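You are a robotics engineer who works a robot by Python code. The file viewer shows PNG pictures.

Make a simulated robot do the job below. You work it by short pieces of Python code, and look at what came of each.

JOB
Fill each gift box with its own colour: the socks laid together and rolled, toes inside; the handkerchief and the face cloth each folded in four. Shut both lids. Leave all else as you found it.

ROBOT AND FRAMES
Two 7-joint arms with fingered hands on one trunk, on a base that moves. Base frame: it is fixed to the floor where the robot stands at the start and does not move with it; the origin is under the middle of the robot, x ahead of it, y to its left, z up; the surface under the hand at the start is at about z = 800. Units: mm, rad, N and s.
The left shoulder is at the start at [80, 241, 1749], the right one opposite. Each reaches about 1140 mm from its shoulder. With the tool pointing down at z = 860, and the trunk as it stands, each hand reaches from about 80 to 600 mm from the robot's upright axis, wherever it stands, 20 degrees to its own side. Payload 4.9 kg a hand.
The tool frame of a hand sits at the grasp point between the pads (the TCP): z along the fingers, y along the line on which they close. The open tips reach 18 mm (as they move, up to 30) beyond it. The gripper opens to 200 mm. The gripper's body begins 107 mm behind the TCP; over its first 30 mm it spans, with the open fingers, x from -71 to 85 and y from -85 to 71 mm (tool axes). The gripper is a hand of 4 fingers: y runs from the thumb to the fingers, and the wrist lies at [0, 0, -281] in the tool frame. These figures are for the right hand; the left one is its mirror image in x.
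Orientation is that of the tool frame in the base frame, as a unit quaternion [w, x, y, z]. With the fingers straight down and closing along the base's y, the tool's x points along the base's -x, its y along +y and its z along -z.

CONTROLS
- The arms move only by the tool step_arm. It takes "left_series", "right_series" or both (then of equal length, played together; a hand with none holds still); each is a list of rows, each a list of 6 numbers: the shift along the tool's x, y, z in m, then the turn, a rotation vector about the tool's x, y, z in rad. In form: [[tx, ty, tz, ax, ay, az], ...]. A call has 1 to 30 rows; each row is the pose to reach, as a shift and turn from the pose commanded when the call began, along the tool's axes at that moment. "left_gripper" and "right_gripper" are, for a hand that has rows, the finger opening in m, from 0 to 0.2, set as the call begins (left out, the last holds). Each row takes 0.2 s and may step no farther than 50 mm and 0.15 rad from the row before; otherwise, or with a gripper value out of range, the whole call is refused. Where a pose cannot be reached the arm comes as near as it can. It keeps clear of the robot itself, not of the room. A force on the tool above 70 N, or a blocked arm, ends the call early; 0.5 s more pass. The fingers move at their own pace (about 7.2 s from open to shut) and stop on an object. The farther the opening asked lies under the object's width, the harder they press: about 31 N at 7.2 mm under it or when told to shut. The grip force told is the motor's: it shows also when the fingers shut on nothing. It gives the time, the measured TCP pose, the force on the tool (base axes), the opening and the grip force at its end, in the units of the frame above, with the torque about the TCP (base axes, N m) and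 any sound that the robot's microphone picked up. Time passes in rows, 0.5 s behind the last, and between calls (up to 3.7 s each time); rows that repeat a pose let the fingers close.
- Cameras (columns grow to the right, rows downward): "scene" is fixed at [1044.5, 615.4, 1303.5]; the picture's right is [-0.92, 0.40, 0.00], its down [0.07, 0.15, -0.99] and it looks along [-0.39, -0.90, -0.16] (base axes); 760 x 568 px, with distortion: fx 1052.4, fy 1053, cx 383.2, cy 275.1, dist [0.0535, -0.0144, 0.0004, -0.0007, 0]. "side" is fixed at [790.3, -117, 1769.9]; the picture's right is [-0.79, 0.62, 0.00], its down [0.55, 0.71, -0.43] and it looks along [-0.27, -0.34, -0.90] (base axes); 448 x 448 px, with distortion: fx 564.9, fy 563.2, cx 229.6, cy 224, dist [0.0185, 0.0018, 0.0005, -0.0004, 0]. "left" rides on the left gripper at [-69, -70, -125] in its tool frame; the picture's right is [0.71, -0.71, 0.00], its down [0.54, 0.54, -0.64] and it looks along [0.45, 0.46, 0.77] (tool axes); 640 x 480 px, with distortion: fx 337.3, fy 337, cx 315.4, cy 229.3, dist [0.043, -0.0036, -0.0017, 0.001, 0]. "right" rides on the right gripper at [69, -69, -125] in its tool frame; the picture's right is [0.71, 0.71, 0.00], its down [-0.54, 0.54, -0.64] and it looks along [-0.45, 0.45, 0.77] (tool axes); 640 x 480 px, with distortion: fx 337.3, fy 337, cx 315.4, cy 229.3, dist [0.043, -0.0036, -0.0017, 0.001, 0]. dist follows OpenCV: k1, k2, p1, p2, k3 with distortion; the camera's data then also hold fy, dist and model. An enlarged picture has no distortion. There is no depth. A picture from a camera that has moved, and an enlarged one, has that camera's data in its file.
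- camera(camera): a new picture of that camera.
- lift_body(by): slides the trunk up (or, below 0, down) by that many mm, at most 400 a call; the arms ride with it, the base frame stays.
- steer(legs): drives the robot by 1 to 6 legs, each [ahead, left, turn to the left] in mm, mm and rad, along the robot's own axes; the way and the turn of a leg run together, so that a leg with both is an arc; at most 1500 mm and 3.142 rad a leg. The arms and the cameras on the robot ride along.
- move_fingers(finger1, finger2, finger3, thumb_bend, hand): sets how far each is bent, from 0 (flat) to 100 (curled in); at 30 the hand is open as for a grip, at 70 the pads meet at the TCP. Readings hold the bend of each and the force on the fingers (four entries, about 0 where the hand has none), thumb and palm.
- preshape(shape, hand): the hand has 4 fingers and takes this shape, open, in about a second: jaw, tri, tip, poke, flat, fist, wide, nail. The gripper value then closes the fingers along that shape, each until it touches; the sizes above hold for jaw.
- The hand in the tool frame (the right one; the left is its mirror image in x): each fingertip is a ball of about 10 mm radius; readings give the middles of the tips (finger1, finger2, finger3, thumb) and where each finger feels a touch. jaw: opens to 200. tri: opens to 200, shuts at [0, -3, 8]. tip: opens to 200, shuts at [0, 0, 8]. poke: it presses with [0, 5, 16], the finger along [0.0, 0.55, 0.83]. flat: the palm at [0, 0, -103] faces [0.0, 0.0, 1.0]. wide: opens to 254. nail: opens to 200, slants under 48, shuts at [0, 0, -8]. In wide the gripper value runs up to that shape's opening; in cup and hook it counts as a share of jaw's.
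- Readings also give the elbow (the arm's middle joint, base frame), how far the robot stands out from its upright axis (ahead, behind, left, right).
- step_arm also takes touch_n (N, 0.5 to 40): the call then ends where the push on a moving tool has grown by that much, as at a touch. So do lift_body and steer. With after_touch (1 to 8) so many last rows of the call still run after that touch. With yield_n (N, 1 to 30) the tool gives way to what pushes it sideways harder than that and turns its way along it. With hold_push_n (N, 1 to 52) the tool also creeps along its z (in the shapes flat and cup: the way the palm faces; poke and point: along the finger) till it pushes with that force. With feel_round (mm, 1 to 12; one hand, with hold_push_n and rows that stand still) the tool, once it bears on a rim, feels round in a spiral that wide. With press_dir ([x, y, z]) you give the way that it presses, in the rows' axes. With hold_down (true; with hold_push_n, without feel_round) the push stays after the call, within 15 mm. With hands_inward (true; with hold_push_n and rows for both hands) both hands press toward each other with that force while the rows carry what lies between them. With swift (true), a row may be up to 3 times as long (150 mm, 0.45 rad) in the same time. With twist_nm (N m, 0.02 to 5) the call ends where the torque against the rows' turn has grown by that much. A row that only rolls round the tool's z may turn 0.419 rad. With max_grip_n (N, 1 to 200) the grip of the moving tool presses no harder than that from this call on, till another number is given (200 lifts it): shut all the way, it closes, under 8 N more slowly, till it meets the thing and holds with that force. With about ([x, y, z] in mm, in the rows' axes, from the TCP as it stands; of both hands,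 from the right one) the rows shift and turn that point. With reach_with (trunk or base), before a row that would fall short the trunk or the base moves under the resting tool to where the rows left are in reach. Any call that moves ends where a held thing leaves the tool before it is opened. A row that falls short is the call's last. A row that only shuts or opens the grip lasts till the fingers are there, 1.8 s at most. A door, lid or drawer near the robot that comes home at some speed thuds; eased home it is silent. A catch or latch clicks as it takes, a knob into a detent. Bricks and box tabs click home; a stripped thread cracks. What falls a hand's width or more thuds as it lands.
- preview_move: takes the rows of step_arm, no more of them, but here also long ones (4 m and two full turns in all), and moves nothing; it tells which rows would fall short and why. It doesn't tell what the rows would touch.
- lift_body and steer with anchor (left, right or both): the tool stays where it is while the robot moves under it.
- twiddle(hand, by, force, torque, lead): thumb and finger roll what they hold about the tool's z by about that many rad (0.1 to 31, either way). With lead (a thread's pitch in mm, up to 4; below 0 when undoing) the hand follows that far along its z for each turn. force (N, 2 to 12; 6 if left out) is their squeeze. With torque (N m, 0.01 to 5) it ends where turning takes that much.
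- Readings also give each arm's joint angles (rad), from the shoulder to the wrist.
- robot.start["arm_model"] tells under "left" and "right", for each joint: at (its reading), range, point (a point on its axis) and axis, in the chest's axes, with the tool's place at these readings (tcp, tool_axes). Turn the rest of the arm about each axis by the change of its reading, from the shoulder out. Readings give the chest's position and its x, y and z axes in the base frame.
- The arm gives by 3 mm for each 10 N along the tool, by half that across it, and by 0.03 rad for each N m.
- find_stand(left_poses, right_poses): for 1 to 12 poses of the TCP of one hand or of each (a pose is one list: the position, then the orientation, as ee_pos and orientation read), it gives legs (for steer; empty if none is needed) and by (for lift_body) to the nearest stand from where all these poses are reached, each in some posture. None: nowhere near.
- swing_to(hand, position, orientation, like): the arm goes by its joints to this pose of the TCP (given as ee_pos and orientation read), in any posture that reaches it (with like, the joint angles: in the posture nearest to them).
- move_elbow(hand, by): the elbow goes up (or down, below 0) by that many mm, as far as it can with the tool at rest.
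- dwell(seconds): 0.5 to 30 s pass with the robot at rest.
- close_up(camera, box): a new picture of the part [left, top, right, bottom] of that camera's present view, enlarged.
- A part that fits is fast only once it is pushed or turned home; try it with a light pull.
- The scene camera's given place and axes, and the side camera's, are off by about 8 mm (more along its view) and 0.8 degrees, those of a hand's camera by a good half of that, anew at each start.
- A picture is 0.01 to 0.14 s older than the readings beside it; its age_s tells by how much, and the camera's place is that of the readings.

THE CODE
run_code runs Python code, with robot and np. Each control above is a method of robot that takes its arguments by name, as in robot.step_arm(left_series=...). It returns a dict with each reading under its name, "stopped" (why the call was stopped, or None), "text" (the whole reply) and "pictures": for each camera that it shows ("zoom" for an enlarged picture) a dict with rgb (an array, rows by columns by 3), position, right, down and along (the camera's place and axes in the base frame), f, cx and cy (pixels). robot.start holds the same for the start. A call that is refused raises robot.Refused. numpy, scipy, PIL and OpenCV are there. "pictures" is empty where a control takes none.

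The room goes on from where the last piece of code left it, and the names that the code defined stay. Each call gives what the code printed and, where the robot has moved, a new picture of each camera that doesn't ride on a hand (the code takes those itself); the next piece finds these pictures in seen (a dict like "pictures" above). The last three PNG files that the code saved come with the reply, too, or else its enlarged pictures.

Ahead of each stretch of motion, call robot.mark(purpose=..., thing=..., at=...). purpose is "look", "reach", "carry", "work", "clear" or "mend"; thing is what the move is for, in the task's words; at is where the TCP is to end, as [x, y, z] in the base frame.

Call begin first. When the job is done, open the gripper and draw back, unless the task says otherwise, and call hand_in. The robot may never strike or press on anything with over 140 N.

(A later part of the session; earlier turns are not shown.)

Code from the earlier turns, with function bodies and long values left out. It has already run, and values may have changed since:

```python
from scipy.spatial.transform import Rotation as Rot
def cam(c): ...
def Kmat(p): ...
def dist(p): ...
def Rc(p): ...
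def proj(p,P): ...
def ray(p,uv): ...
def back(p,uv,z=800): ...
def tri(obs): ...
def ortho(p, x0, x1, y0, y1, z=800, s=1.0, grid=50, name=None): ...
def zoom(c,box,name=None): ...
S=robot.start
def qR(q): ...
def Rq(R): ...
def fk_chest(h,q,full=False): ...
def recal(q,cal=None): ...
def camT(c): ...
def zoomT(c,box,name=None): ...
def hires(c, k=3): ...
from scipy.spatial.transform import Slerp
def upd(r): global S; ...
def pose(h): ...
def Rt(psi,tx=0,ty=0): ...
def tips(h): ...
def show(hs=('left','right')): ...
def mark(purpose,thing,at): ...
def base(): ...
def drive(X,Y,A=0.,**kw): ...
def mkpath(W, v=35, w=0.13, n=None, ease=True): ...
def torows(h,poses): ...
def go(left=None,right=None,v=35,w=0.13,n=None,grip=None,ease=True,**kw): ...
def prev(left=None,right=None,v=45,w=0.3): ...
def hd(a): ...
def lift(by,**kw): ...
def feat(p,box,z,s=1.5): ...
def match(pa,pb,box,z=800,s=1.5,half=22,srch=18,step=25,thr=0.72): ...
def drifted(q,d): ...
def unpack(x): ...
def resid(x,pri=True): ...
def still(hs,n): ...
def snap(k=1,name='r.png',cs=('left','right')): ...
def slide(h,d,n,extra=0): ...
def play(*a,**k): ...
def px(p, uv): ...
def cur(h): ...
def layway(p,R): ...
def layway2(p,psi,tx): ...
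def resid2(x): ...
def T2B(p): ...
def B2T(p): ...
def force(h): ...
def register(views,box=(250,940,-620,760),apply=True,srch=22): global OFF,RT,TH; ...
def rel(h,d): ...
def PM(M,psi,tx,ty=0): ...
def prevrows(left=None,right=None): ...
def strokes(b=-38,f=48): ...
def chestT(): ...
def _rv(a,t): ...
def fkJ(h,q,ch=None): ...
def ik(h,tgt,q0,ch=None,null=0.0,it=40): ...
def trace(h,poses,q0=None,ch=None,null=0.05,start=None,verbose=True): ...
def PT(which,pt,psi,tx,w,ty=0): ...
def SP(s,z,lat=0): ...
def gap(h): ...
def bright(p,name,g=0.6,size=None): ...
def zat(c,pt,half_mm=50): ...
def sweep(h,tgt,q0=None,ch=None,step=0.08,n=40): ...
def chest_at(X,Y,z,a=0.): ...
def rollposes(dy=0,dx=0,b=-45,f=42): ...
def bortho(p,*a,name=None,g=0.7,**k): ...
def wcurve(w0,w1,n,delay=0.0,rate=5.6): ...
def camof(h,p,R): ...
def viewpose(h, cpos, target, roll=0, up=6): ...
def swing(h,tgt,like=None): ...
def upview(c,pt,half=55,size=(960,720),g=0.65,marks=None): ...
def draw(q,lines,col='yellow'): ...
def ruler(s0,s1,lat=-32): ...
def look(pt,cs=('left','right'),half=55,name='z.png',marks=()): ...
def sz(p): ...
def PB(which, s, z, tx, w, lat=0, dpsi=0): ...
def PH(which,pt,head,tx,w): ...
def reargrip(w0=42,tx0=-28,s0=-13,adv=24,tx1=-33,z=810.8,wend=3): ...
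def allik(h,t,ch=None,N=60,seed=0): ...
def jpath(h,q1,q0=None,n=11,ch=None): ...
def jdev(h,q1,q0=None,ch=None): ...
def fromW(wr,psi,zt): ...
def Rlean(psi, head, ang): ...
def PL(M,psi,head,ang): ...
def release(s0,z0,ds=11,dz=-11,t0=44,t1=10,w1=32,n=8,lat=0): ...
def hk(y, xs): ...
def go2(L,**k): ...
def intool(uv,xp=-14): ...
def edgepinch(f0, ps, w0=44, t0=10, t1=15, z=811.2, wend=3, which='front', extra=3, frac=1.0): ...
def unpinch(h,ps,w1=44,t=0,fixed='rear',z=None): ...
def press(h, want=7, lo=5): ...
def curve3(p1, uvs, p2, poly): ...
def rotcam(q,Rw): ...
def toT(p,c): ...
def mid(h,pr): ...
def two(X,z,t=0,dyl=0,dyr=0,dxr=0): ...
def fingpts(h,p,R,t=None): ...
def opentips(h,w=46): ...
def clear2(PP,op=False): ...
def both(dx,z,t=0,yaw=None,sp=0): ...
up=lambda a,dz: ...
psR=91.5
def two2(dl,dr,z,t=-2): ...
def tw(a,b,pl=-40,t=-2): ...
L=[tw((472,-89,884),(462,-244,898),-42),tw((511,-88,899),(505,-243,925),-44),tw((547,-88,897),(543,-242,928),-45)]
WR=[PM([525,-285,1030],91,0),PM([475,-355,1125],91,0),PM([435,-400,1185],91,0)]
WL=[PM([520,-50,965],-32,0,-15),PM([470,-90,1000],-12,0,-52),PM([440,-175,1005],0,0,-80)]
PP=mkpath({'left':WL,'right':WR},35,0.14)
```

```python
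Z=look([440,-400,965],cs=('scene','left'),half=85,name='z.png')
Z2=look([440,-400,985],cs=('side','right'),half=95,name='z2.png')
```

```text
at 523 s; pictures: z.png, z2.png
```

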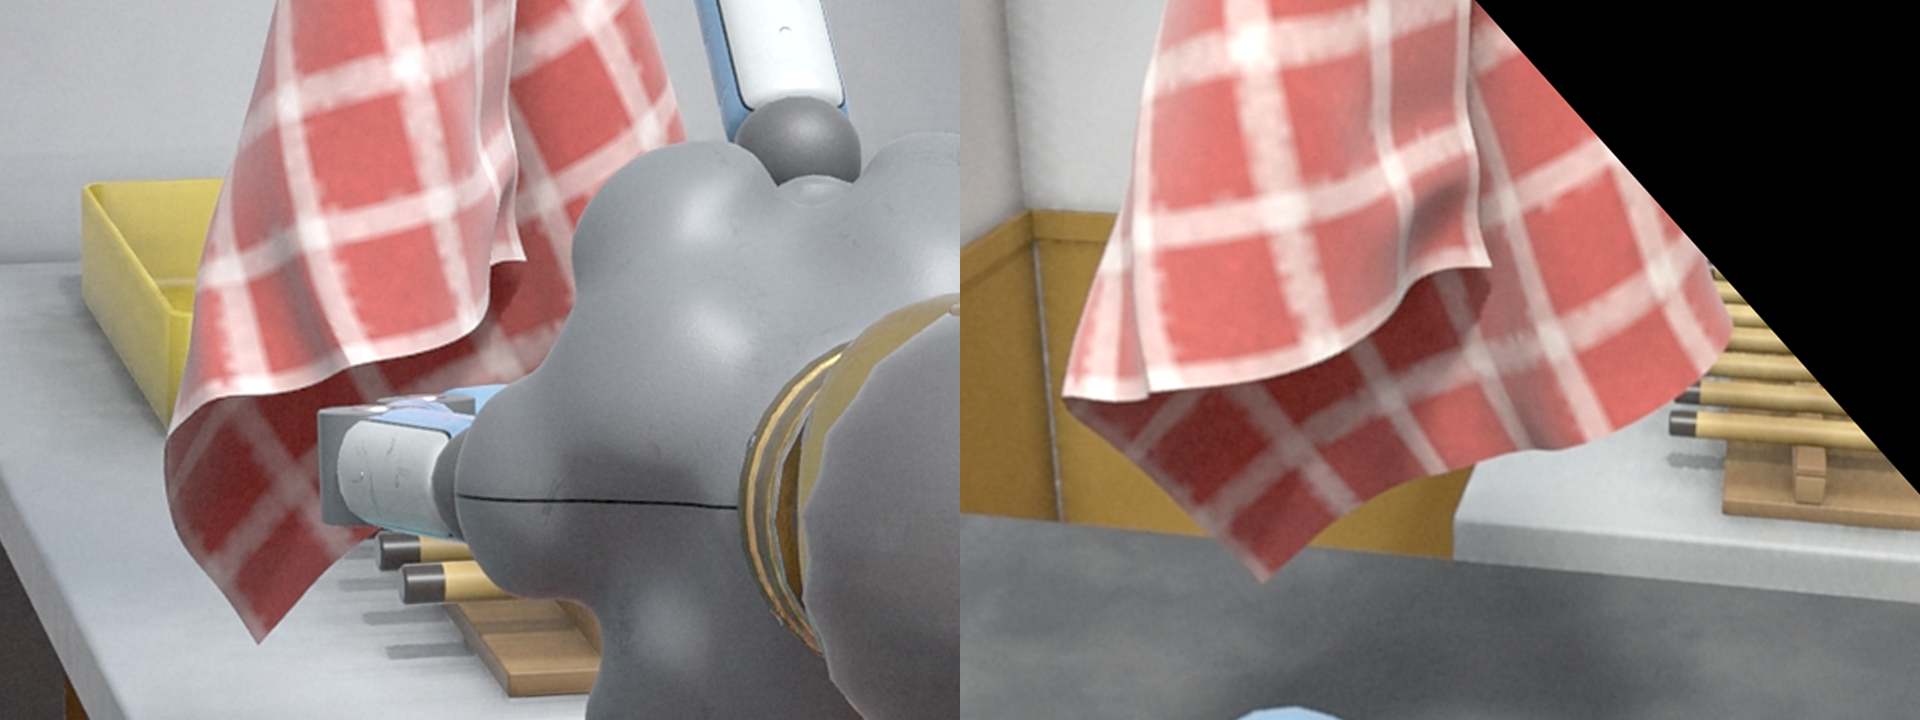

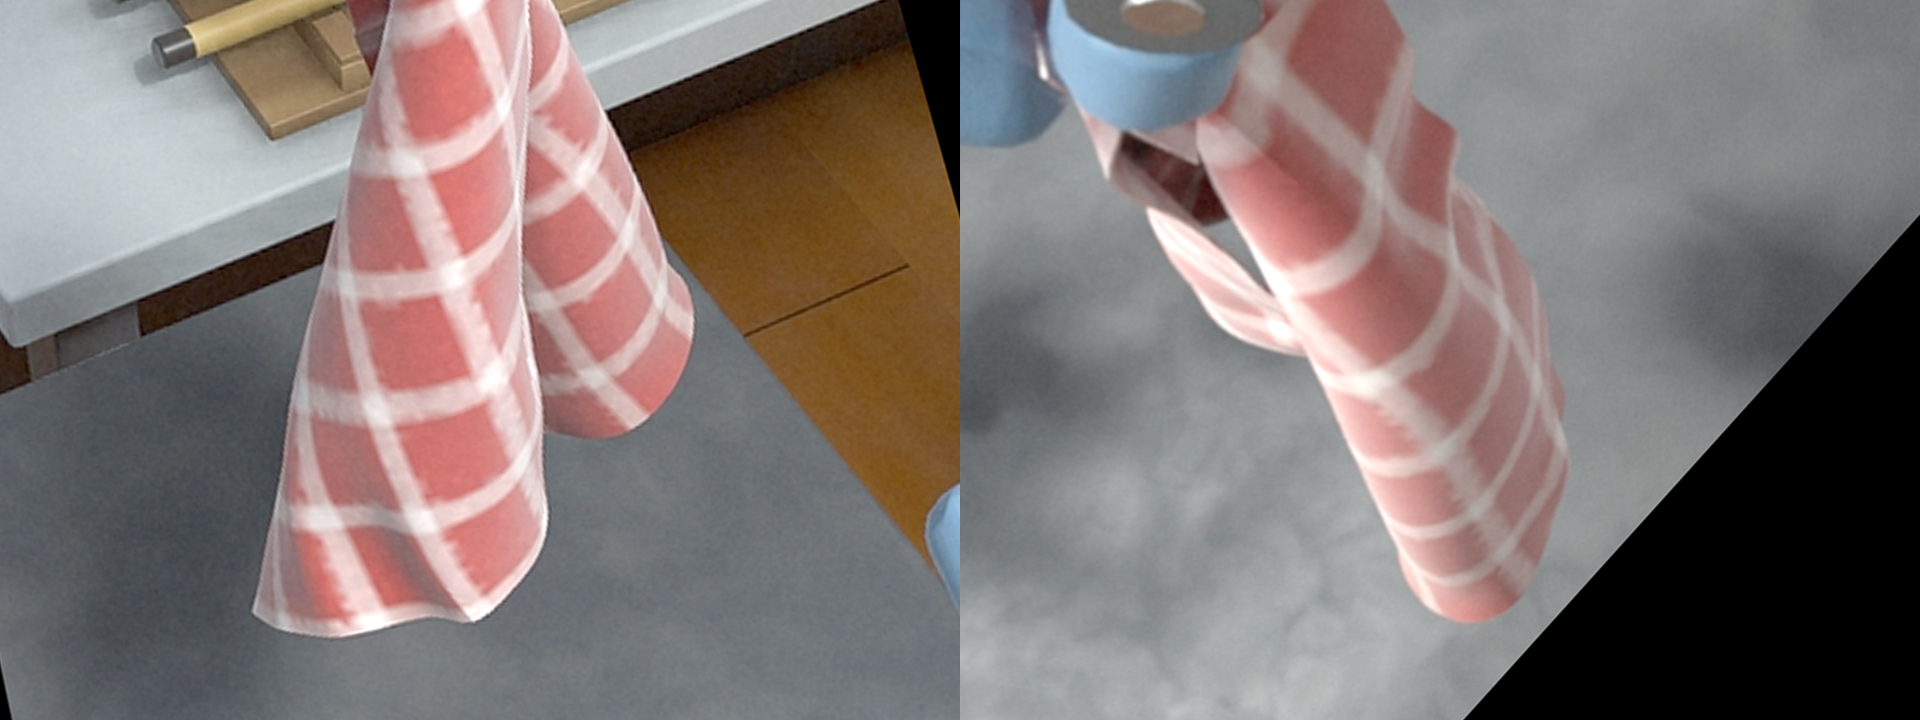

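```python
TL,res=tri([(Z['scene'],(525,260)),(Z['left'],(531,266))]);print(TL,res)
print('BL',tri([(Z['scene'],(261,644)),(Z['left'],(305,582))]))
for a_,b_,c_ in [((412,65),(285,45),(455,275)),((440,205),(325,212),(492,380)),((312,238),(182,226),(376,410)),((500,160),(435,175),None),((470,335),(372,350),None),((360,362),(185,395),(470,615)),((290,100),(190,75),(345,285))]:
    o_=[(Z['scene'],a_),(Z['left'],b_)]+([(Z2['side'],c_)] if c_ else [])
    print(a_,tri(o_))
E=curve3(Z['left'],[(470,270),(435,305),(400,340),(330,370),(260,385)],Z['scene'],[(525,260),(492,263),(488,300),(478,325),(440,347),(360,364),(290,390)])
E=curve3(Z['left'],[(520,200),(515,150),(508,100),(510,30)],Z['scene'],[(525,260),(516,215),(519,170),(508,110),(514,40),(518,0)])
E=curve3(Z['left'],[(400,510),(480,478),(560,450),(650,432),(720,390),(770,325)],Z2['side'],[(480,400),(545,425),(605,438),(650,418),(685,370),(694,320),(685,280),(668,265)])
```

```text
[ 428.6 -403.1  988.1] [0. 0.]
BL (array([ 490.6, -412.3,  893.8]), array([0.8, 0.8]))
(412, 65) (array([ 465.2, -370.2, 1045.9]), array([5. , 9.2, 8.9]))
(440, 205) (array([ 458.3, -363.6, 1012.9]), array([2.8, 6.9, 7. ]))
(312, 238) (array([ 488.7, -368.3, 1007.5]), array([ 5.2, 10.1, 10.5]))
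(500, 160) (array([ 441.9, -365.5, 1019.3]), array([0.9, 0.9]))
(470, 335) (array([ 452. , -351.7,  983.6]), array([0.8, 0.8]))
(360, 362) (array([ 482. , -325.9,  983.3]), array([0.7, 1.4, 0.8]))
(290, 100) (array([ 490.2, -384.2, 1037.2]), array([ 5.4, 11.2, 12.2]))
(470, 270) (array([ 439.4, -387. ,  991.4]), array([0., 0.]))
(435, 305) (array([ 443.5, -371. ,  988.3]), array([0., 0.]))
(400, 340) (array([ 448.1, -358.8,  984.3]), array([0., 0.]))
(330, 370) (array([ 459.6, -346.4,  981.5]), array([0.1, 0.1]))
(260, 385) (array([ 464.4, -318.6,  988.6]), array([0., 0.]))
(520, 200) (array([ 430.9, -400.9, 1004.3]), array([0., 0.]))
(515, 150) (array([ 431.8, -399.3, 1016.1]), array([0., 0.]))
(508, 100) (array([ 433.4, -398.7, 1027.5]), array([0., 0.]))
(510, 30) (array([ 432.6, -396.3, 1043.2]), array([0., 0.]))
(400, 510) (array([ 440. , -380.3,  951.2]), array([19.9, 19.9]))
(480, 478) (array([ 435.7, -416.7,  935. ]), array([10.6, 10.6]))
(560, 450) (array([ 424.8, -429.2,  930.8]), array([0.6, 0.6]))
(650, 432) (array([ 397.3, -381.6,  958.3]), array([0., 0.]))
(720, 390) (array([ 382.9, -388.3,  966.9]), array([0.1, 0.1]))
(770, 325) (array([ 373.5, -408.1,  976. ]), array([0., 0.]))
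at 523 s; pictures: none, as the robot has not moved
```

```python
G=np.array([437,-386,1060.])
WL=[PM(G+[0,120,-60],-3,0,-100),PM(G+[0,45,-48],-5,0,-115),PM(G,-5,0,-115)]
F=[PM([425,-320,1075],10,15,-75),PM([430,-250,1075],50,32,-20),PM([435,-235,1070],70,35,0),PM([545,-235,930],70,30,0),PM([430,-235,828],70,30,0)]
o=trace('left',WL+F)
q=np.array(S['left_joint angles'])
for t_,(q,_,_) in zip(WL,o): print(np.round(fkJ('left',q,None)[3][3:]).tolist())
trace('right',[PM([435,-400,1247],91,0),PM([435,-420,1180],91,0),PM([435,-440,1080],91,0)])
r=prev(WL,[PM([435,-401,1220],91,0),PM([435,-401,1247],91,0),PM([435,-401,1247.5],91,0)])
```

```text
0 [ 1.46  0.46 -1.9   1.5   2.25 -1.31 -0.27] mg 0.41 j1 e 0.000 el [  76.  143. 1072.]
1 [ 1.17  0.26 -1.64  1.28  2.35 -1.44 -0.39] mg 0.51 j5 e 0.000 el [ 100.   53. 1047.]
2 [ 1.18  0.21 -1.64  1.43  2.28 -1.34 -0.29] mg 0.59 j5 e 0.000 el [  90.   32. 1042.]
3 [ 1.34  0.86 -2.07  2.09  1.81 -0.59  0.7 ] mg 0.47 j4 e 0.000 el [ 127.  273. 1171.]
4 [ 0.98  1.33 -1.88  2.2   1.5  -0.89  2.12] mg 0.37 j4 e 0.000 el [ 289.  303. 1361.]
5 [ 0.92  1.34 -1.84  2.08  1.69 -1.03  2.27] mg 0.48 j4 e 0.000 el [ 308.  288. 1364.]
6 [ 0.73  1.19 -1.87  1.62  1.64 -1.03  2.03] mg 0.69 j3 e 0.000 el [ 348.  212. 1301.]
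7 [ 0.88  1.04 -2.08  1.75  1.38 -0.92  2.12] mg 0.48 j3 e 0.000 el [ 284.  231. 1235.]
[[76.0, 144.0, 1072.0], [195.0, 116.0, 1008.0], [452.0, 18.0, 950.0], [448.0, -51.0, 962.0]]
[[100.0, 53.0, 1047.0], [211.0, 20.0, 971.0], [460.0, -80.0, 890.0], [454.0, -144.0, 920.0]]
[[90.0, 32.0, 1042.0], [207.0, -11.0, 981.0], [460.0, -125.0, 938.0], [454.0, -189.0, 968.0]]
0 [ 0.82  1.78 -1.54  2.29  1.75 -1.45 -0.12] mg 0.28 j4 e 0.000 el [ 353. -804. 1578.]
1 [ 0.85  1.66 -1.65  2.31  1.58 -1.45 -0.13] mg 0.26 j4 e 0.000 el [ 349. -823. 1518.]
2 [ 0.88  1.53 -1.85  2.28  1.36 -1.38 -0.16] mg 0.28 j4 e 0.000 el [ 339. -834. 1455.]
every row is in reach
left fingertips at the last pose, as now bent (base frame): [[285.0, -457.0, 1182.0], [275.0, -543.0, 1059.0], [226.0, -564.0, 917.0], [218.0, -512.0, 1059.0]]
right fingertips at the last pose, as now bent (base frame): [[132.0, -495.0, 1248.0], [244.0, -526.0, 1247.0], [346.0, -584.0, 1249.0], [238.0, -543.0, 1248.0]]
at 523 s; pictures: scene, side
```

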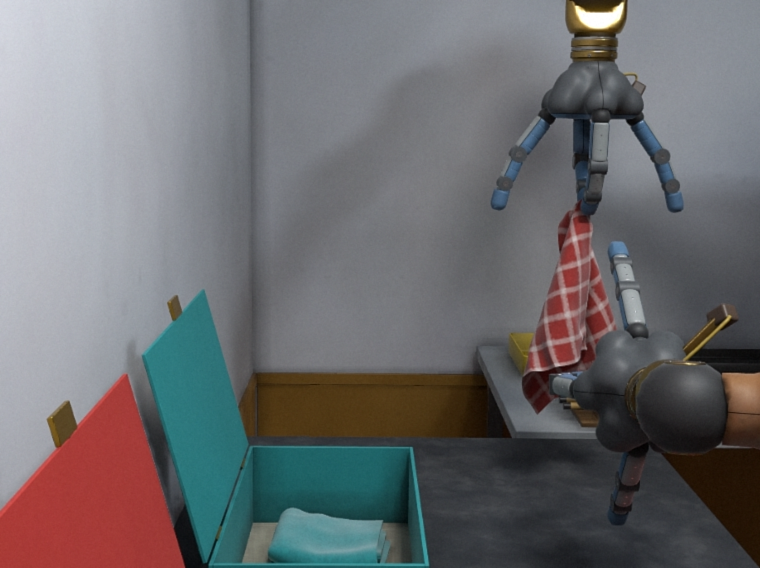

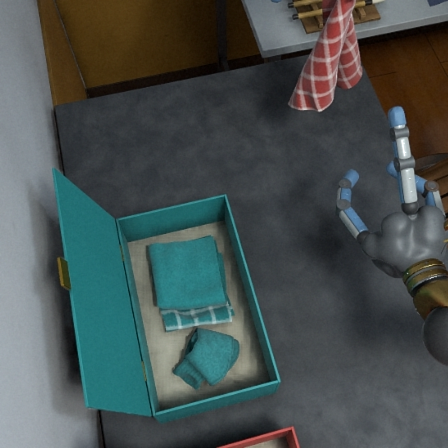

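```python
G=np.array([437,-386,1075.])
WL=[PM(G+[0,130,-62],-3,0,-98),PM(G+[0,42,-47],-5,0,-115)]
WR=[PM([435.4,-401,1235],91.3,0),PM([435.4,-401,1259],91.3,0)]
mark('reach','red handkerchief',WL[-1][0])
r=go(WL,WR,v=22,w=0.1,grip={'left':17})
show();print(gap('left'),gap('right'),tips('left').round())
Z=look(G+[0,0,-10],cs=('scene','left'),half=60,name='z.png')
Z2=look(G+[0,0,-10],cs=('side','right'),half=80,name='z2.png')
```

```text
t 526.1 stopped None
left [ 436.9 -339.  1022.8] psi 174.7 z [-0.08 -0.91  0.41] F [ 1.6 -3.8  9. ] w 17.6 gf 0.0 ff [0.1, 0.0, 0.0, 0.0, 0.0, 0.0]
   tips [[-146.0, 0.3, -13.4], [-0.3, 17.7, 8.3], [142.7, 0.5, -9.6], [-0.4, -18.4, 7.6]] q [1.288, 0.209, -1.67, 1.356, 2.257, -1.456, -0.311] el [  81.   34. 1042.]
right [ 434.7 -402.3 1266.4] psi 91.4 z [ 0.  0. -1.] F [ 1.6  0.1 -2.1] w 1.4 gf 13.6 ff [0.0, 0.1, 0.0, 0.1, 0.1, 0.1]
   tips [[115.8, 0.0, 6.1], [-0.4, 14.6, 8.8], [-116.5, -0.1, 5.9], [0.0, -2.4, 6.5]] q [0.82, 1.854, -1.539, 2.295, 1.798, -1.405, -0.124] el [ 346. -805. 1607.]
36.1 17.2 [[ 444. -267. 1150.]
 [ 454. -348. 1026.]
 [ 433. -389.  889.]
 [ 418. -344. 1026.]]
at 526 s; pictures: scene, side, z.png, z2.png
```

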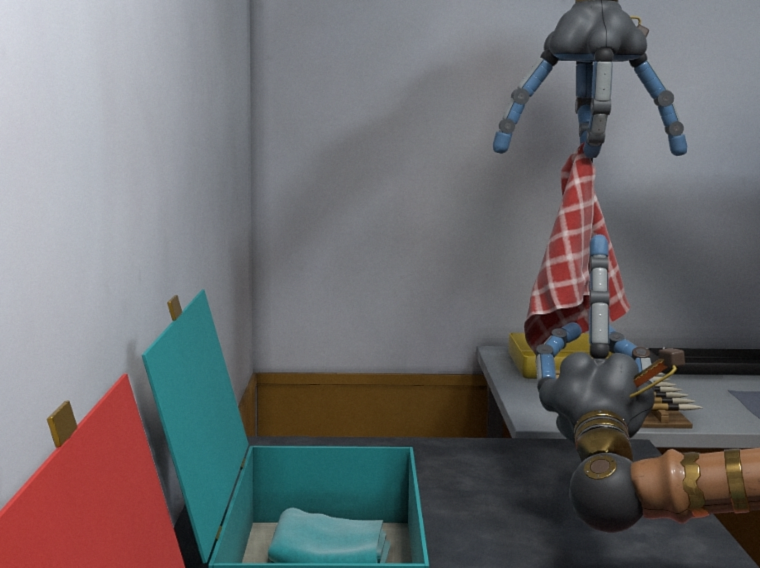

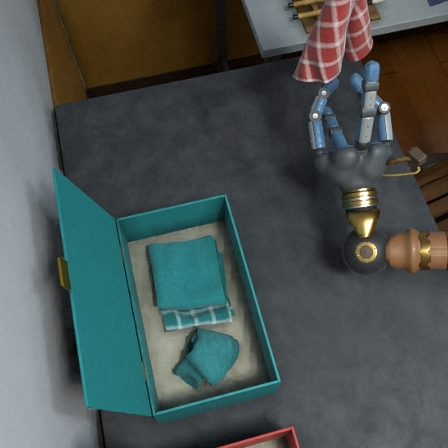

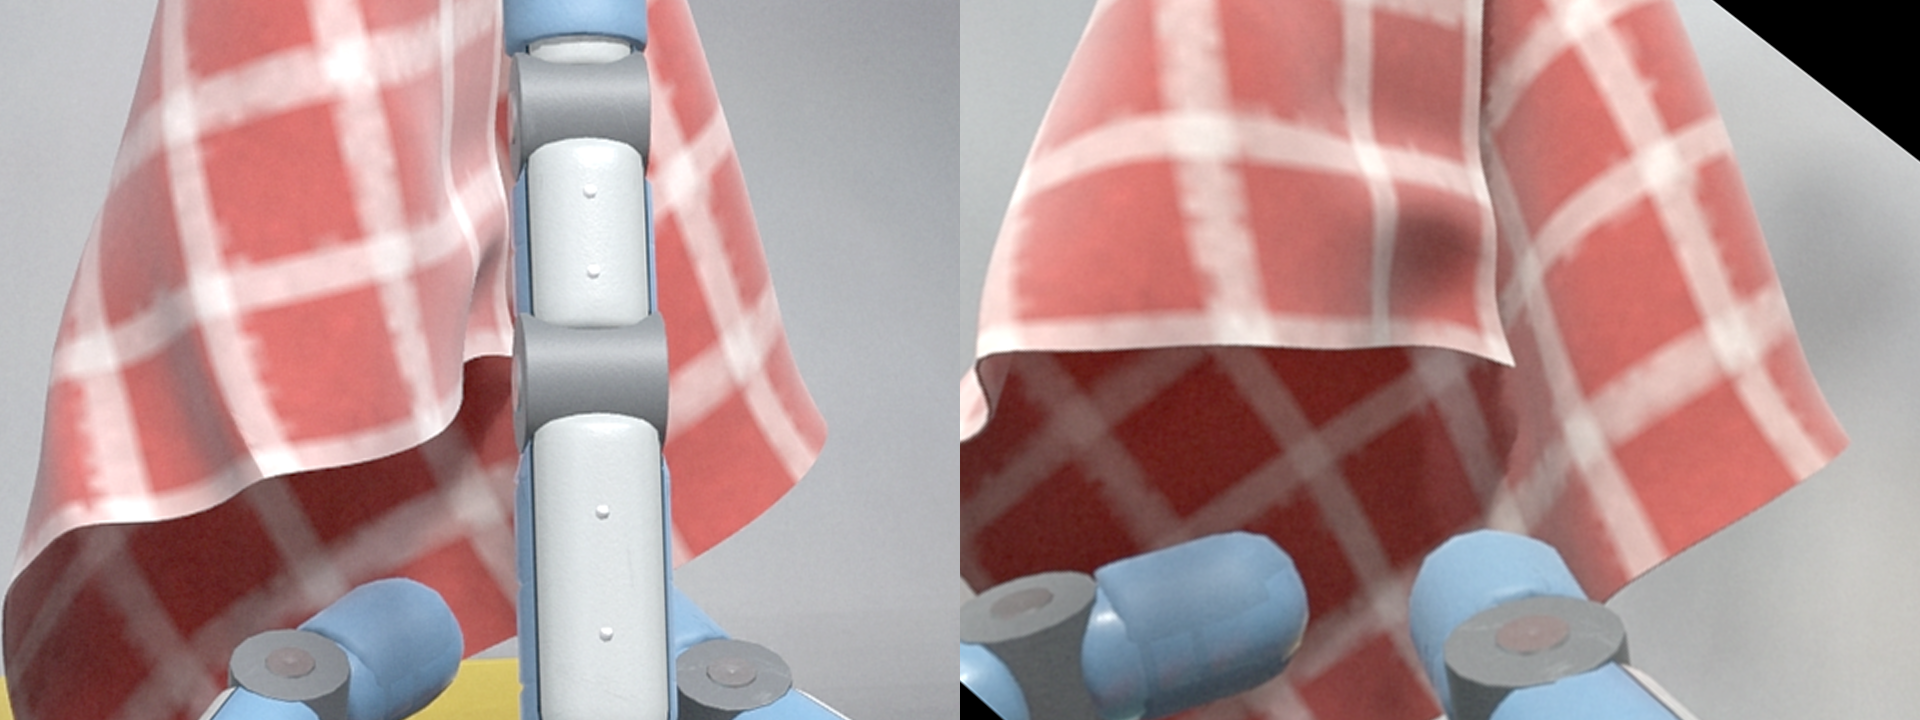

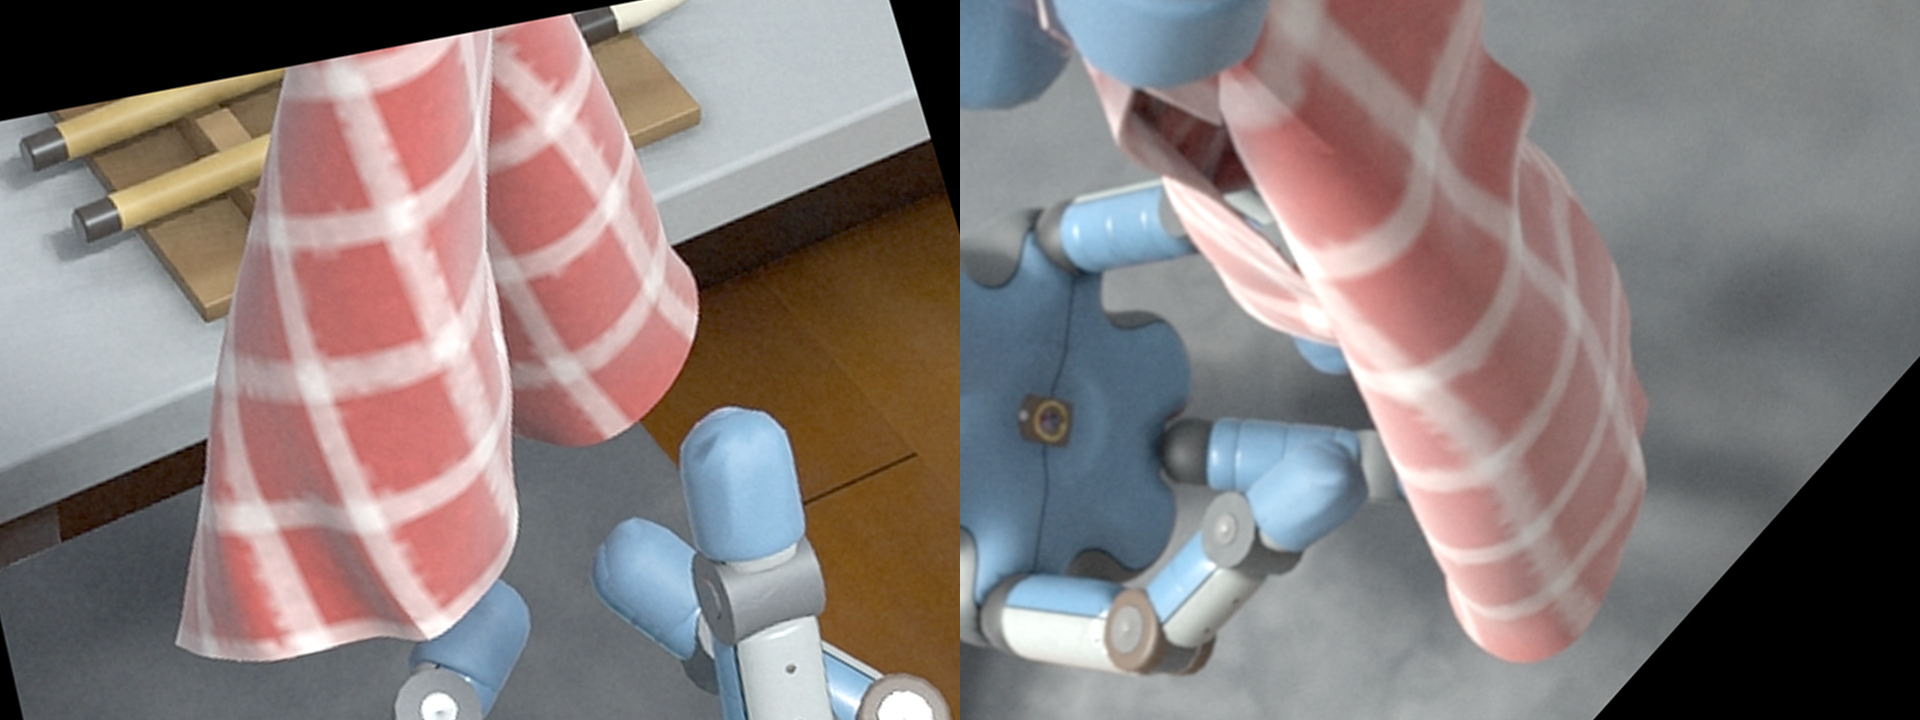

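```python
TL2=TL+[-0.7,-1.1,74.4]
print(proj(Z['left'],TL2),proj(Z['scene'],TL2))
E=curve3(Z['left'],[(500,350),(460,347),(422,346),(350,347),(285,346),(200,346)],Z['scene'],[(525,358),(500,354),(468,358),(462,385),(458,412),(440,437),(400,452),(330,468),(265,478)])
print(proj(Z['left'],tips('left')[[1,3]]).round(),proj(Z['scene'],tips('left')[[1,3]]).round())
```

```text
[[559.22903281 385.04370092]] [[511.76923162 354.96953594]]
(500, 350) (array([ 432.6, -382.8, 1066.1]), array([0., 0.]))
(460, 347) (array([ 438.7, -380.4, 1066.5]), array([0., 0.]))
(422, 346) (array([ 442.3, -372.2, 1065.7]), array([0., 0.]))
(350, 347) (array([ 446.8, -354.1, 1063.2]), array([0., 0.]))
(285, 346) (array([ 451.2, -341.9, 1061.8]), array([0., 0.]))
(200, 346) (array([ 458.6, -331.9, 1060.7]), array([0., 0.]))
[[282. 606.]
 [525. 613.]] [[424. 636.]
 [645. 632.]]
at 526 s; pictures: none, as the robot has not moved
```

```python
G=np.array([436,-385,1079.])
W=[PM(G+[1,12,-37],-7,0,-115),PM(G+[0,1,-18],-8,0,-115),PM(G,-8,0,-115)]
r=go(left=W,v=14)
show(['left']);print(gap('right'),tips('left').round())
Z=look(G+[0,0,-5],cs=('left','right'),half=45,name='z.png')
```

```text
t 528.7 stopped None
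left [ 436.5 -379.1 1074. ] psi 171.3 z [-0.13 -0.9   0.42] F [ 0.3 -2.6  6.5] w 17.6 gf 0.0 ff [0.0, 0.0, 0.1, 0.0, 0.0, 0.1]
   tips [[-146.0, 0.3, -13.4], [-0.3, 17.7, 8.3], [142.7, 0.5, -9.6], [-0.4, -18.4, 7.6]] q [1.141, 0.223, -1.597, 1.464, 2.264, -1.367, -0.218] el [  95.   32. 1044.]
17.2 [[ 448. -307. 1201.]
 [ 453. -389. 1078.]
 [ 429. -429.  940.]
 [ 417. -383. 1078.]]
at 529 s; pictures: scene, side, z.png
```

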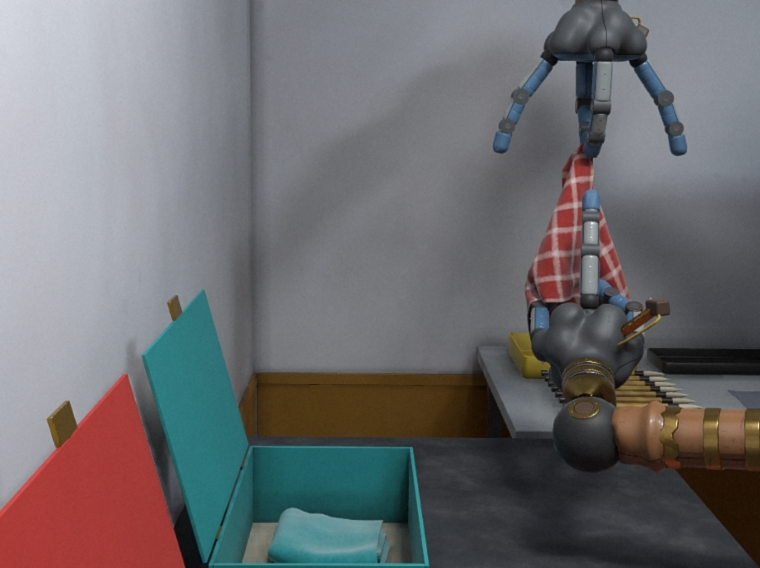

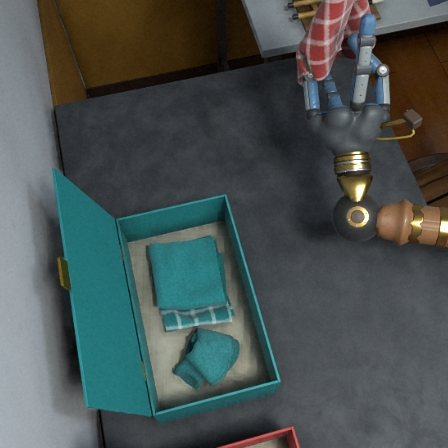

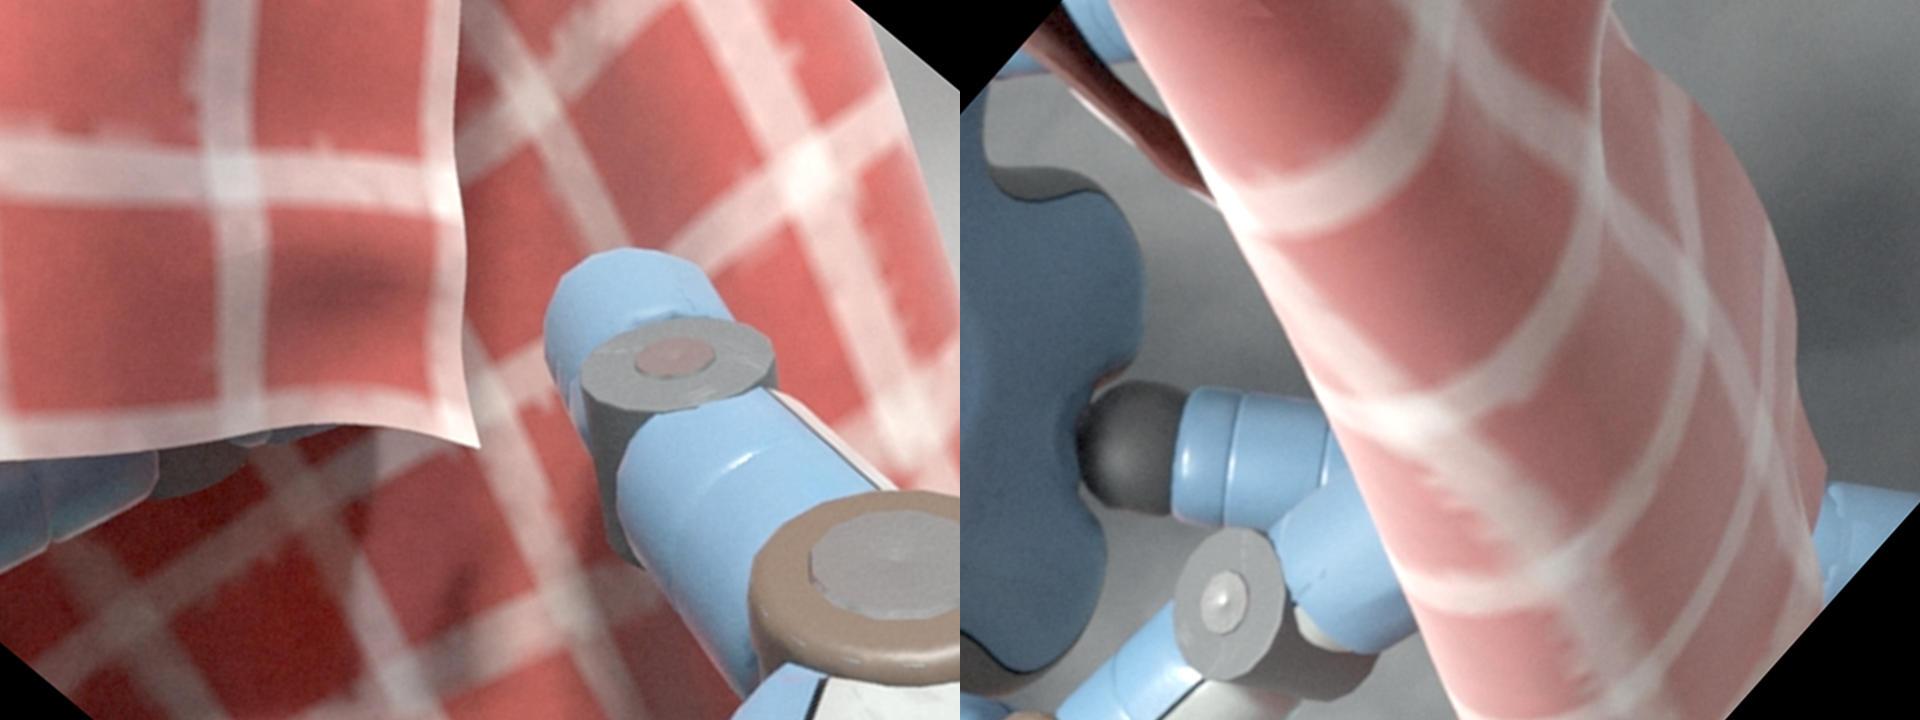

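```python
q=Z['left'];o=q['position'];D=np.linalg.norm(G+[0,0,-5]-o);print(o,D,q['along'])
def at(uv,d): return o+ray(q,uv)[0]*d
for d in (150,158,166,174):
    a_=at((480,448),d);b_=at((456,190),d);print(d,a_.round(1),np.linalg.norm(a_-b_).round(1))
for d in (140,150,158,166):
    a_=at((240,436),d);b_=at((232,180),d);print('stripe',d,a_.round(1),np.linalg.norm(a_-b_).round(1))
```

```text
[ 382.90745458 -221.7923968  1086.98713812] 172.11683786565519 [ 0.30846805 -0.94823729 -0.07545536]
150 [ 428.9 -363.1 1066.2] 28.1
158 [ 431.3 -370.6 1065. ] 29.6
166 [ 433.8 -378.1 1063.9] 31.1
174 [ 436.2 -385.7 1062.8] 32.6
stripe 140 [ 448.  -344.4 1069. ] 25.5
stripe 150 [ 452.7 -353.2 1067.7] 27.3
stripe 158 [ 456.4 -360.2 1066.7] 28.8
stripe 166 [ 460.1 -367.2 1065.7] 30.2
at 529 s; pictures: none, as the robot has not moved
```

```python
def rollz(pr,a):
    m=mid('left',pr);R=pr[1]@Rot.from_euler('z',a,degrees=True).as_matrix();return (m-8*R[:,2],R)
G=np.array([435,-379,1078.])
T1=rollz(PM(G,-10,0,-119),-22);print(T1[1][:,1].round(2))
if T1[1][2,1]>0: T1=rollz(PM(G,-10,0,-119),22);print(T1[1][:,1].round(2))
r=go(left=[T1],v=10,w=0.08)
show(['left']);print(gap('right'),tips('left').round())
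Zp=Z
Z=look(G+[0,0,-5],cs=('left','scene'),half=45,name='z.png')
print(proj(Z['left'],tips('left')[[1,3]]).round(),proj(Z['left'],G))
```

```text
[ 0.88 -0.34 -0.33]
t 530.6 stopped None
left [ 435.3 -373.4 1073.2] psi 129.5 z [-0.15 -0.86  0.48] F [ 0.1 -2.7  9. ] w 17.6 gf 0.0 ff [0.0, 0.1, 0.0, 0.1, 0.0, 0.0]
   tips [[-146.0, 0.3, -13.4], [-0.3, 17.7, 8.3], [142.7, 0.5, -9.6], [-0.4, -18.4, 7.6]] q [1.03, 0.283, -1.576, 1.389, 2.416, -1.391, 0.08] el [ 116.   46. 1051.]
17.2 [[ 504. -308. 1185.]
 [ 450. -387. 1072.]
 [ 373. -418.  953.]
 [ 418. -374. 1083.]]
[[373. 362.]
 [618. 282.]] [[480.         320.19504836]]
at 531 s; pictures: scene, side, z.png
```

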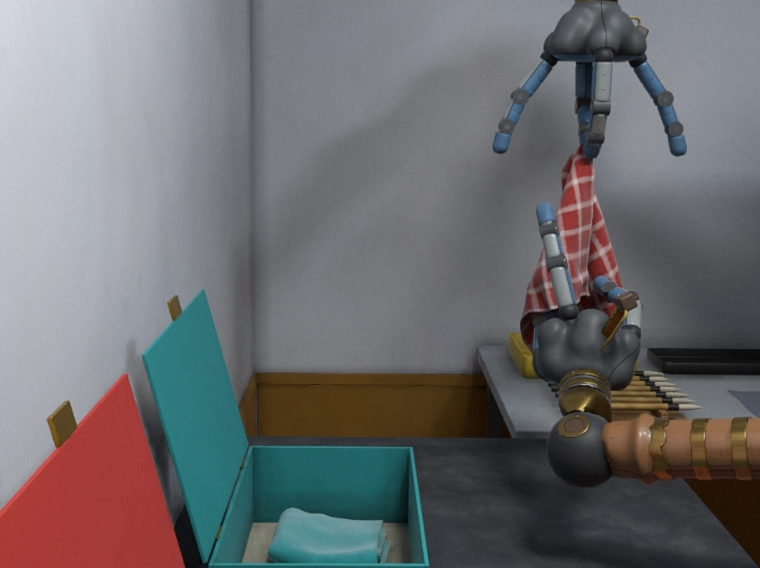

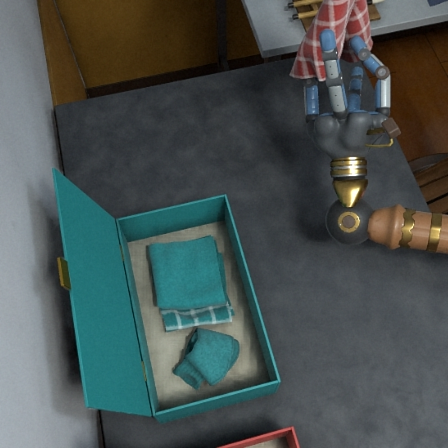

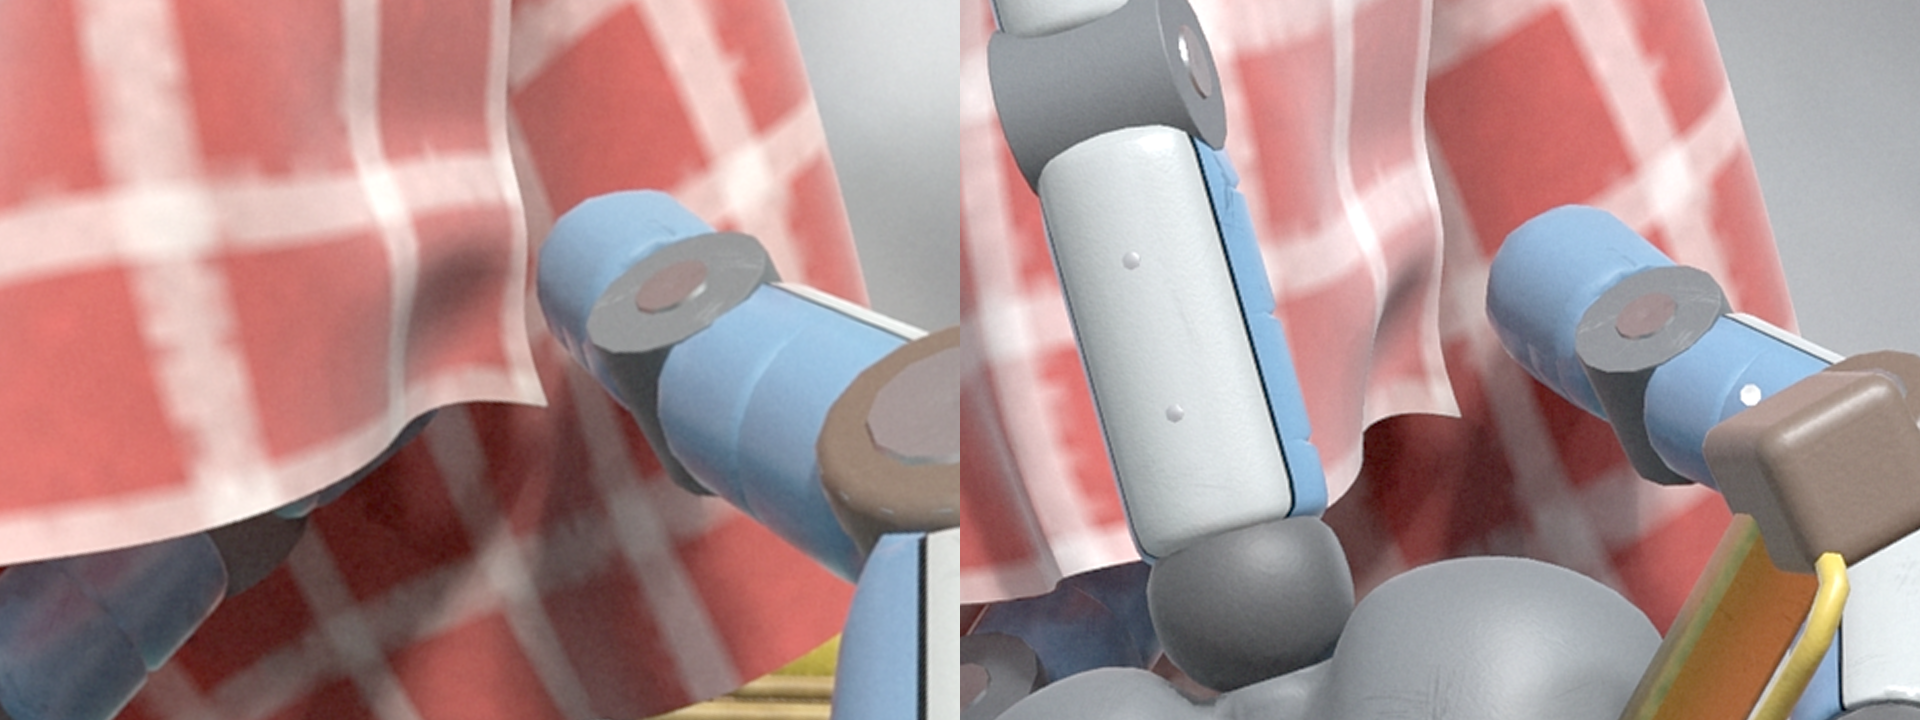

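```python
q=Z['left'];o=q['position'];D=np.linalg.norm(G+[0,0,-5]-o);print(o,D,q['along'])
for d in (166,174,182,190):
    a_=at((546,406),d);b_=at((512,172),d);print(d,a_.round(1),np.linalg.norm(a_-b_).round(1))
print(tri([(q,(546,406)),(Z['scene'],(501,417))]),proj(Z['scene'],tips('left')[[1,3]]).round())
print(tri([(q,(612,272)),(Z['scene'],(612,288))]))
print(tri([(q,(385,190)),(Z['scene'],(398,222))]))
```

```text
[ 421.91395586 -208.81419352 1095.62927563] 172.18169877828794 [ 0.07600137 -0.98840822 -0.13142672]
166 [ 426.5 -372.5 1068.4] 28.3
174 [ 426.8 -380.4 1067. ] 29.7
182 [ 427.  -388.3 1065.7] 31.0
190 [ 427.2 -396.2 1064.4] 32.4
(array([ 427.4, -403. , 1062.4]), array([0.9, 0.9])) [[353. 365.]
 [621. 281.]]
(array([ 419.3, -371.7, 1083.7]), array([1., 1.]))
(array([ 446.3, -372.1, 1093. ]), array([1.2, 1.2]))
at 531 s; pictures: none, as the robot has not moved
```

```python
p0,R0=cur('left')
r=play({'left':[(p0+np.array([0.5,-2.5,0.5])*min(1,(i+1)/3),R0) for i in range(6)]},{'left':0})
show(['left']);print(gap('left'),gap('right'))
Z=look(G+[0,0,-5],cs=('left','scene'),half=45,name='z.png')
```

```text
t 533.2 stopped None
left [ 435.9 -376.1 1073.6] psi 129.5 z [-0.15 -0.86  0.48] F [-0.1 -2.5  8.3] w 0.0 gf 14.5 ff [0.0, 0.2, 0.1, 0.0, 0.1, 0.1]
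   tips [[-116.1, 0.4, 6.5], [-0.1, 7.4, 11.8], [124.1, -0.4, 3.8], [-0.1, -6.9, 10.8]] q [1.016, 0.283, -1.567, 1.388, 2.417, -1.388, 0.077] el [ 118.   45. 1051.]
14.3 17.2
at 534 s; pictures: scene, side, z.png
```

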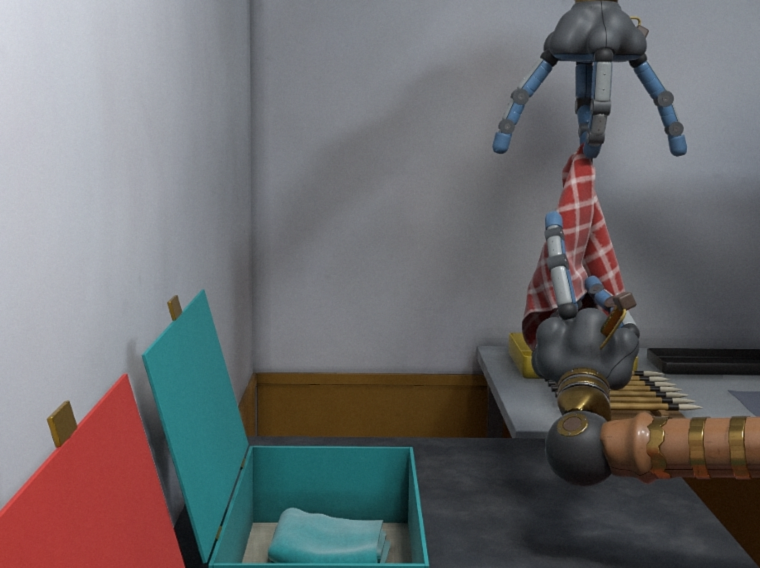

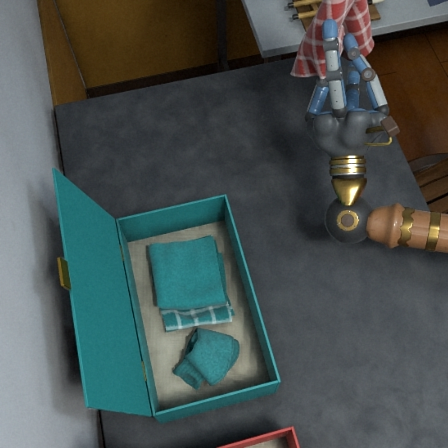

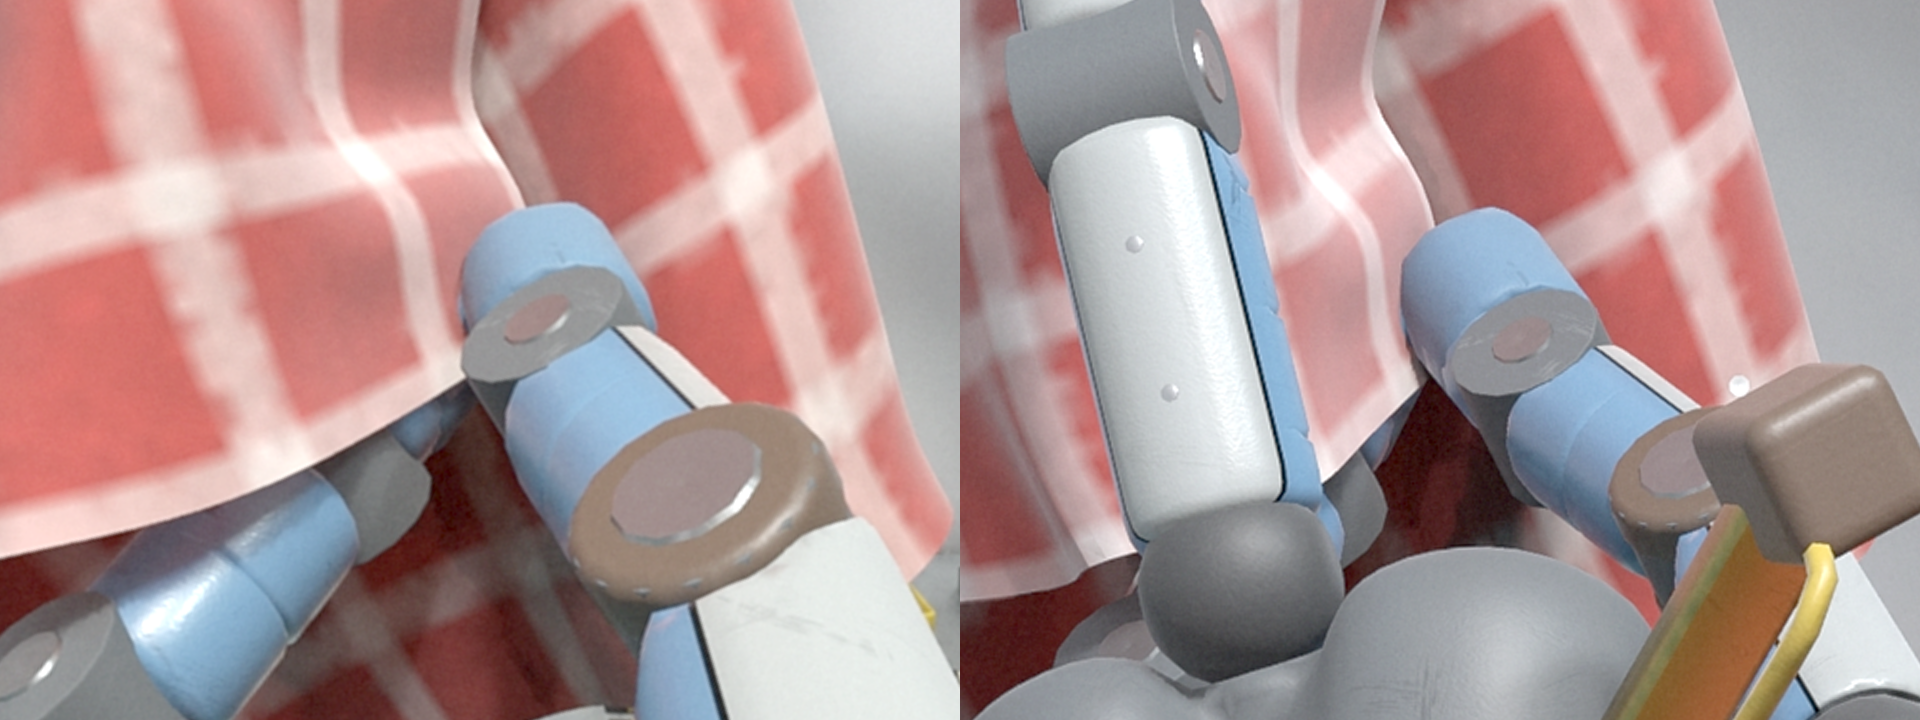

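```python
Rf=Rt(70,33);sl=Slerp([0,1],Rot.from_matrix(np.array([cur('left')[1],Rf])))
print(np.degrees(Rot.from_matrix(cur('left')[1].T@Rf).magnitude()))
def PR(M,R): return (np.asarray(M,float)-8*R[:,2],R)
Rp=[np.array(a,float) for a in [(435,-404,1246),(433,-410,1218),(428,-412,1155),(422,-410,1080)]]
th=[18,38,66,90];fr=[0.13,0.38,0.72,1]
WR=[PM(a,91,0) for a in Rp]
WL=[PR(a+[0,5,0]+177*np.array([0,np.sin(np.radians(t)),-np.cos(np.radians(t))]),sl(f).as_matrix()) for a,t,f in zip(Rp,th,fr)]
PP=mkpath({'left':WL,'right':WR},30,0.13);print(clear2(PP))
print([int(np.linalg.norm(mid('left',a)-mid('right',b)-[0,6,0])) for a,b in zip(PP['left'],PP['right'])])
r=prev(WL,WR)
if 'every row' in r['text'] and min(clear2(PP))>30:
    mark('work','red handkerchief',WL[-1][0])
    r=go(WL[:2],WR[:2],v=25,w=0.12)
    show();print(gap('left'),gap('right'))
    P=snap(1)
    Z=look([435,-360,1060],cs=('scene','side'),half=180,name='z.png')
```

```text
103.97942044617515
[114, 118, 122, 124, 125, 127, 127, 128, 131, 133, 134, 136, 128, 121, 116, 114]
[179, 177, 176, 176, 176, 176, 176, 175, 175, 176, 175, 175, 175, 175, 176, 176]
every row is in reach
left fingertips at the last pose, as now bent (base frame): [[380.0, -456.0, 1081.0], [299.0, -373.0, 1072.0], [208.0, -289.0, 1084.0], [291.0, -382.0, 1081.0]]
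right fingertips at the last pose, as now bent (base frame): [[117.0, -497.0, 1082.0], [229.0, -528.0, 1080.0], [331.0, -587.0, 1082.0], [222.0, -545.0, 1081.0]]
t 536.3 stopped None
left [ 432.3 -289.7 1078. ] psi 84.9 z [-0.02 -1.   -0.07] F [-0.4 -3.3  6. ] w 0.0 gf 14.3 ff [0.1, 0.0, 0.0, 0.1, 0.0, 0.0]
   tips [[-116.1, 0.4, 6.5], [-0.4, 6.4, 11.8], [124.1, -0.4, 3.8], [-0.1, -6.9, 10.8]] q [1.388, 0.754, -2.002, 1.915, 2.168, -0.866, 0.801] el [ 105.  243. 1142.]
right [ 432.5 -409.8 1226.5] psi 90.8 z [-0.01  0.   -1.  ] F [ 0.7 -0.4 -0.3] w 1.4 gf 14.5 ff [0.0, 0.0, 0.1, 0.1, 0.1, 0.0]
   tips [[115.8, 0.0, 6.1], [-0.4, 14.6, 8.8], [-116.5, -0.1, 5.9], [0.0, -2.4, 6.5]] q [0.826, 1.813, -1.621, 2.313, 1.721, -1.368, -0.113] el [ 349. -811. 1585.]
13.3 17.2
at 537 s; pictures: scene, side, r.png, z.png
```

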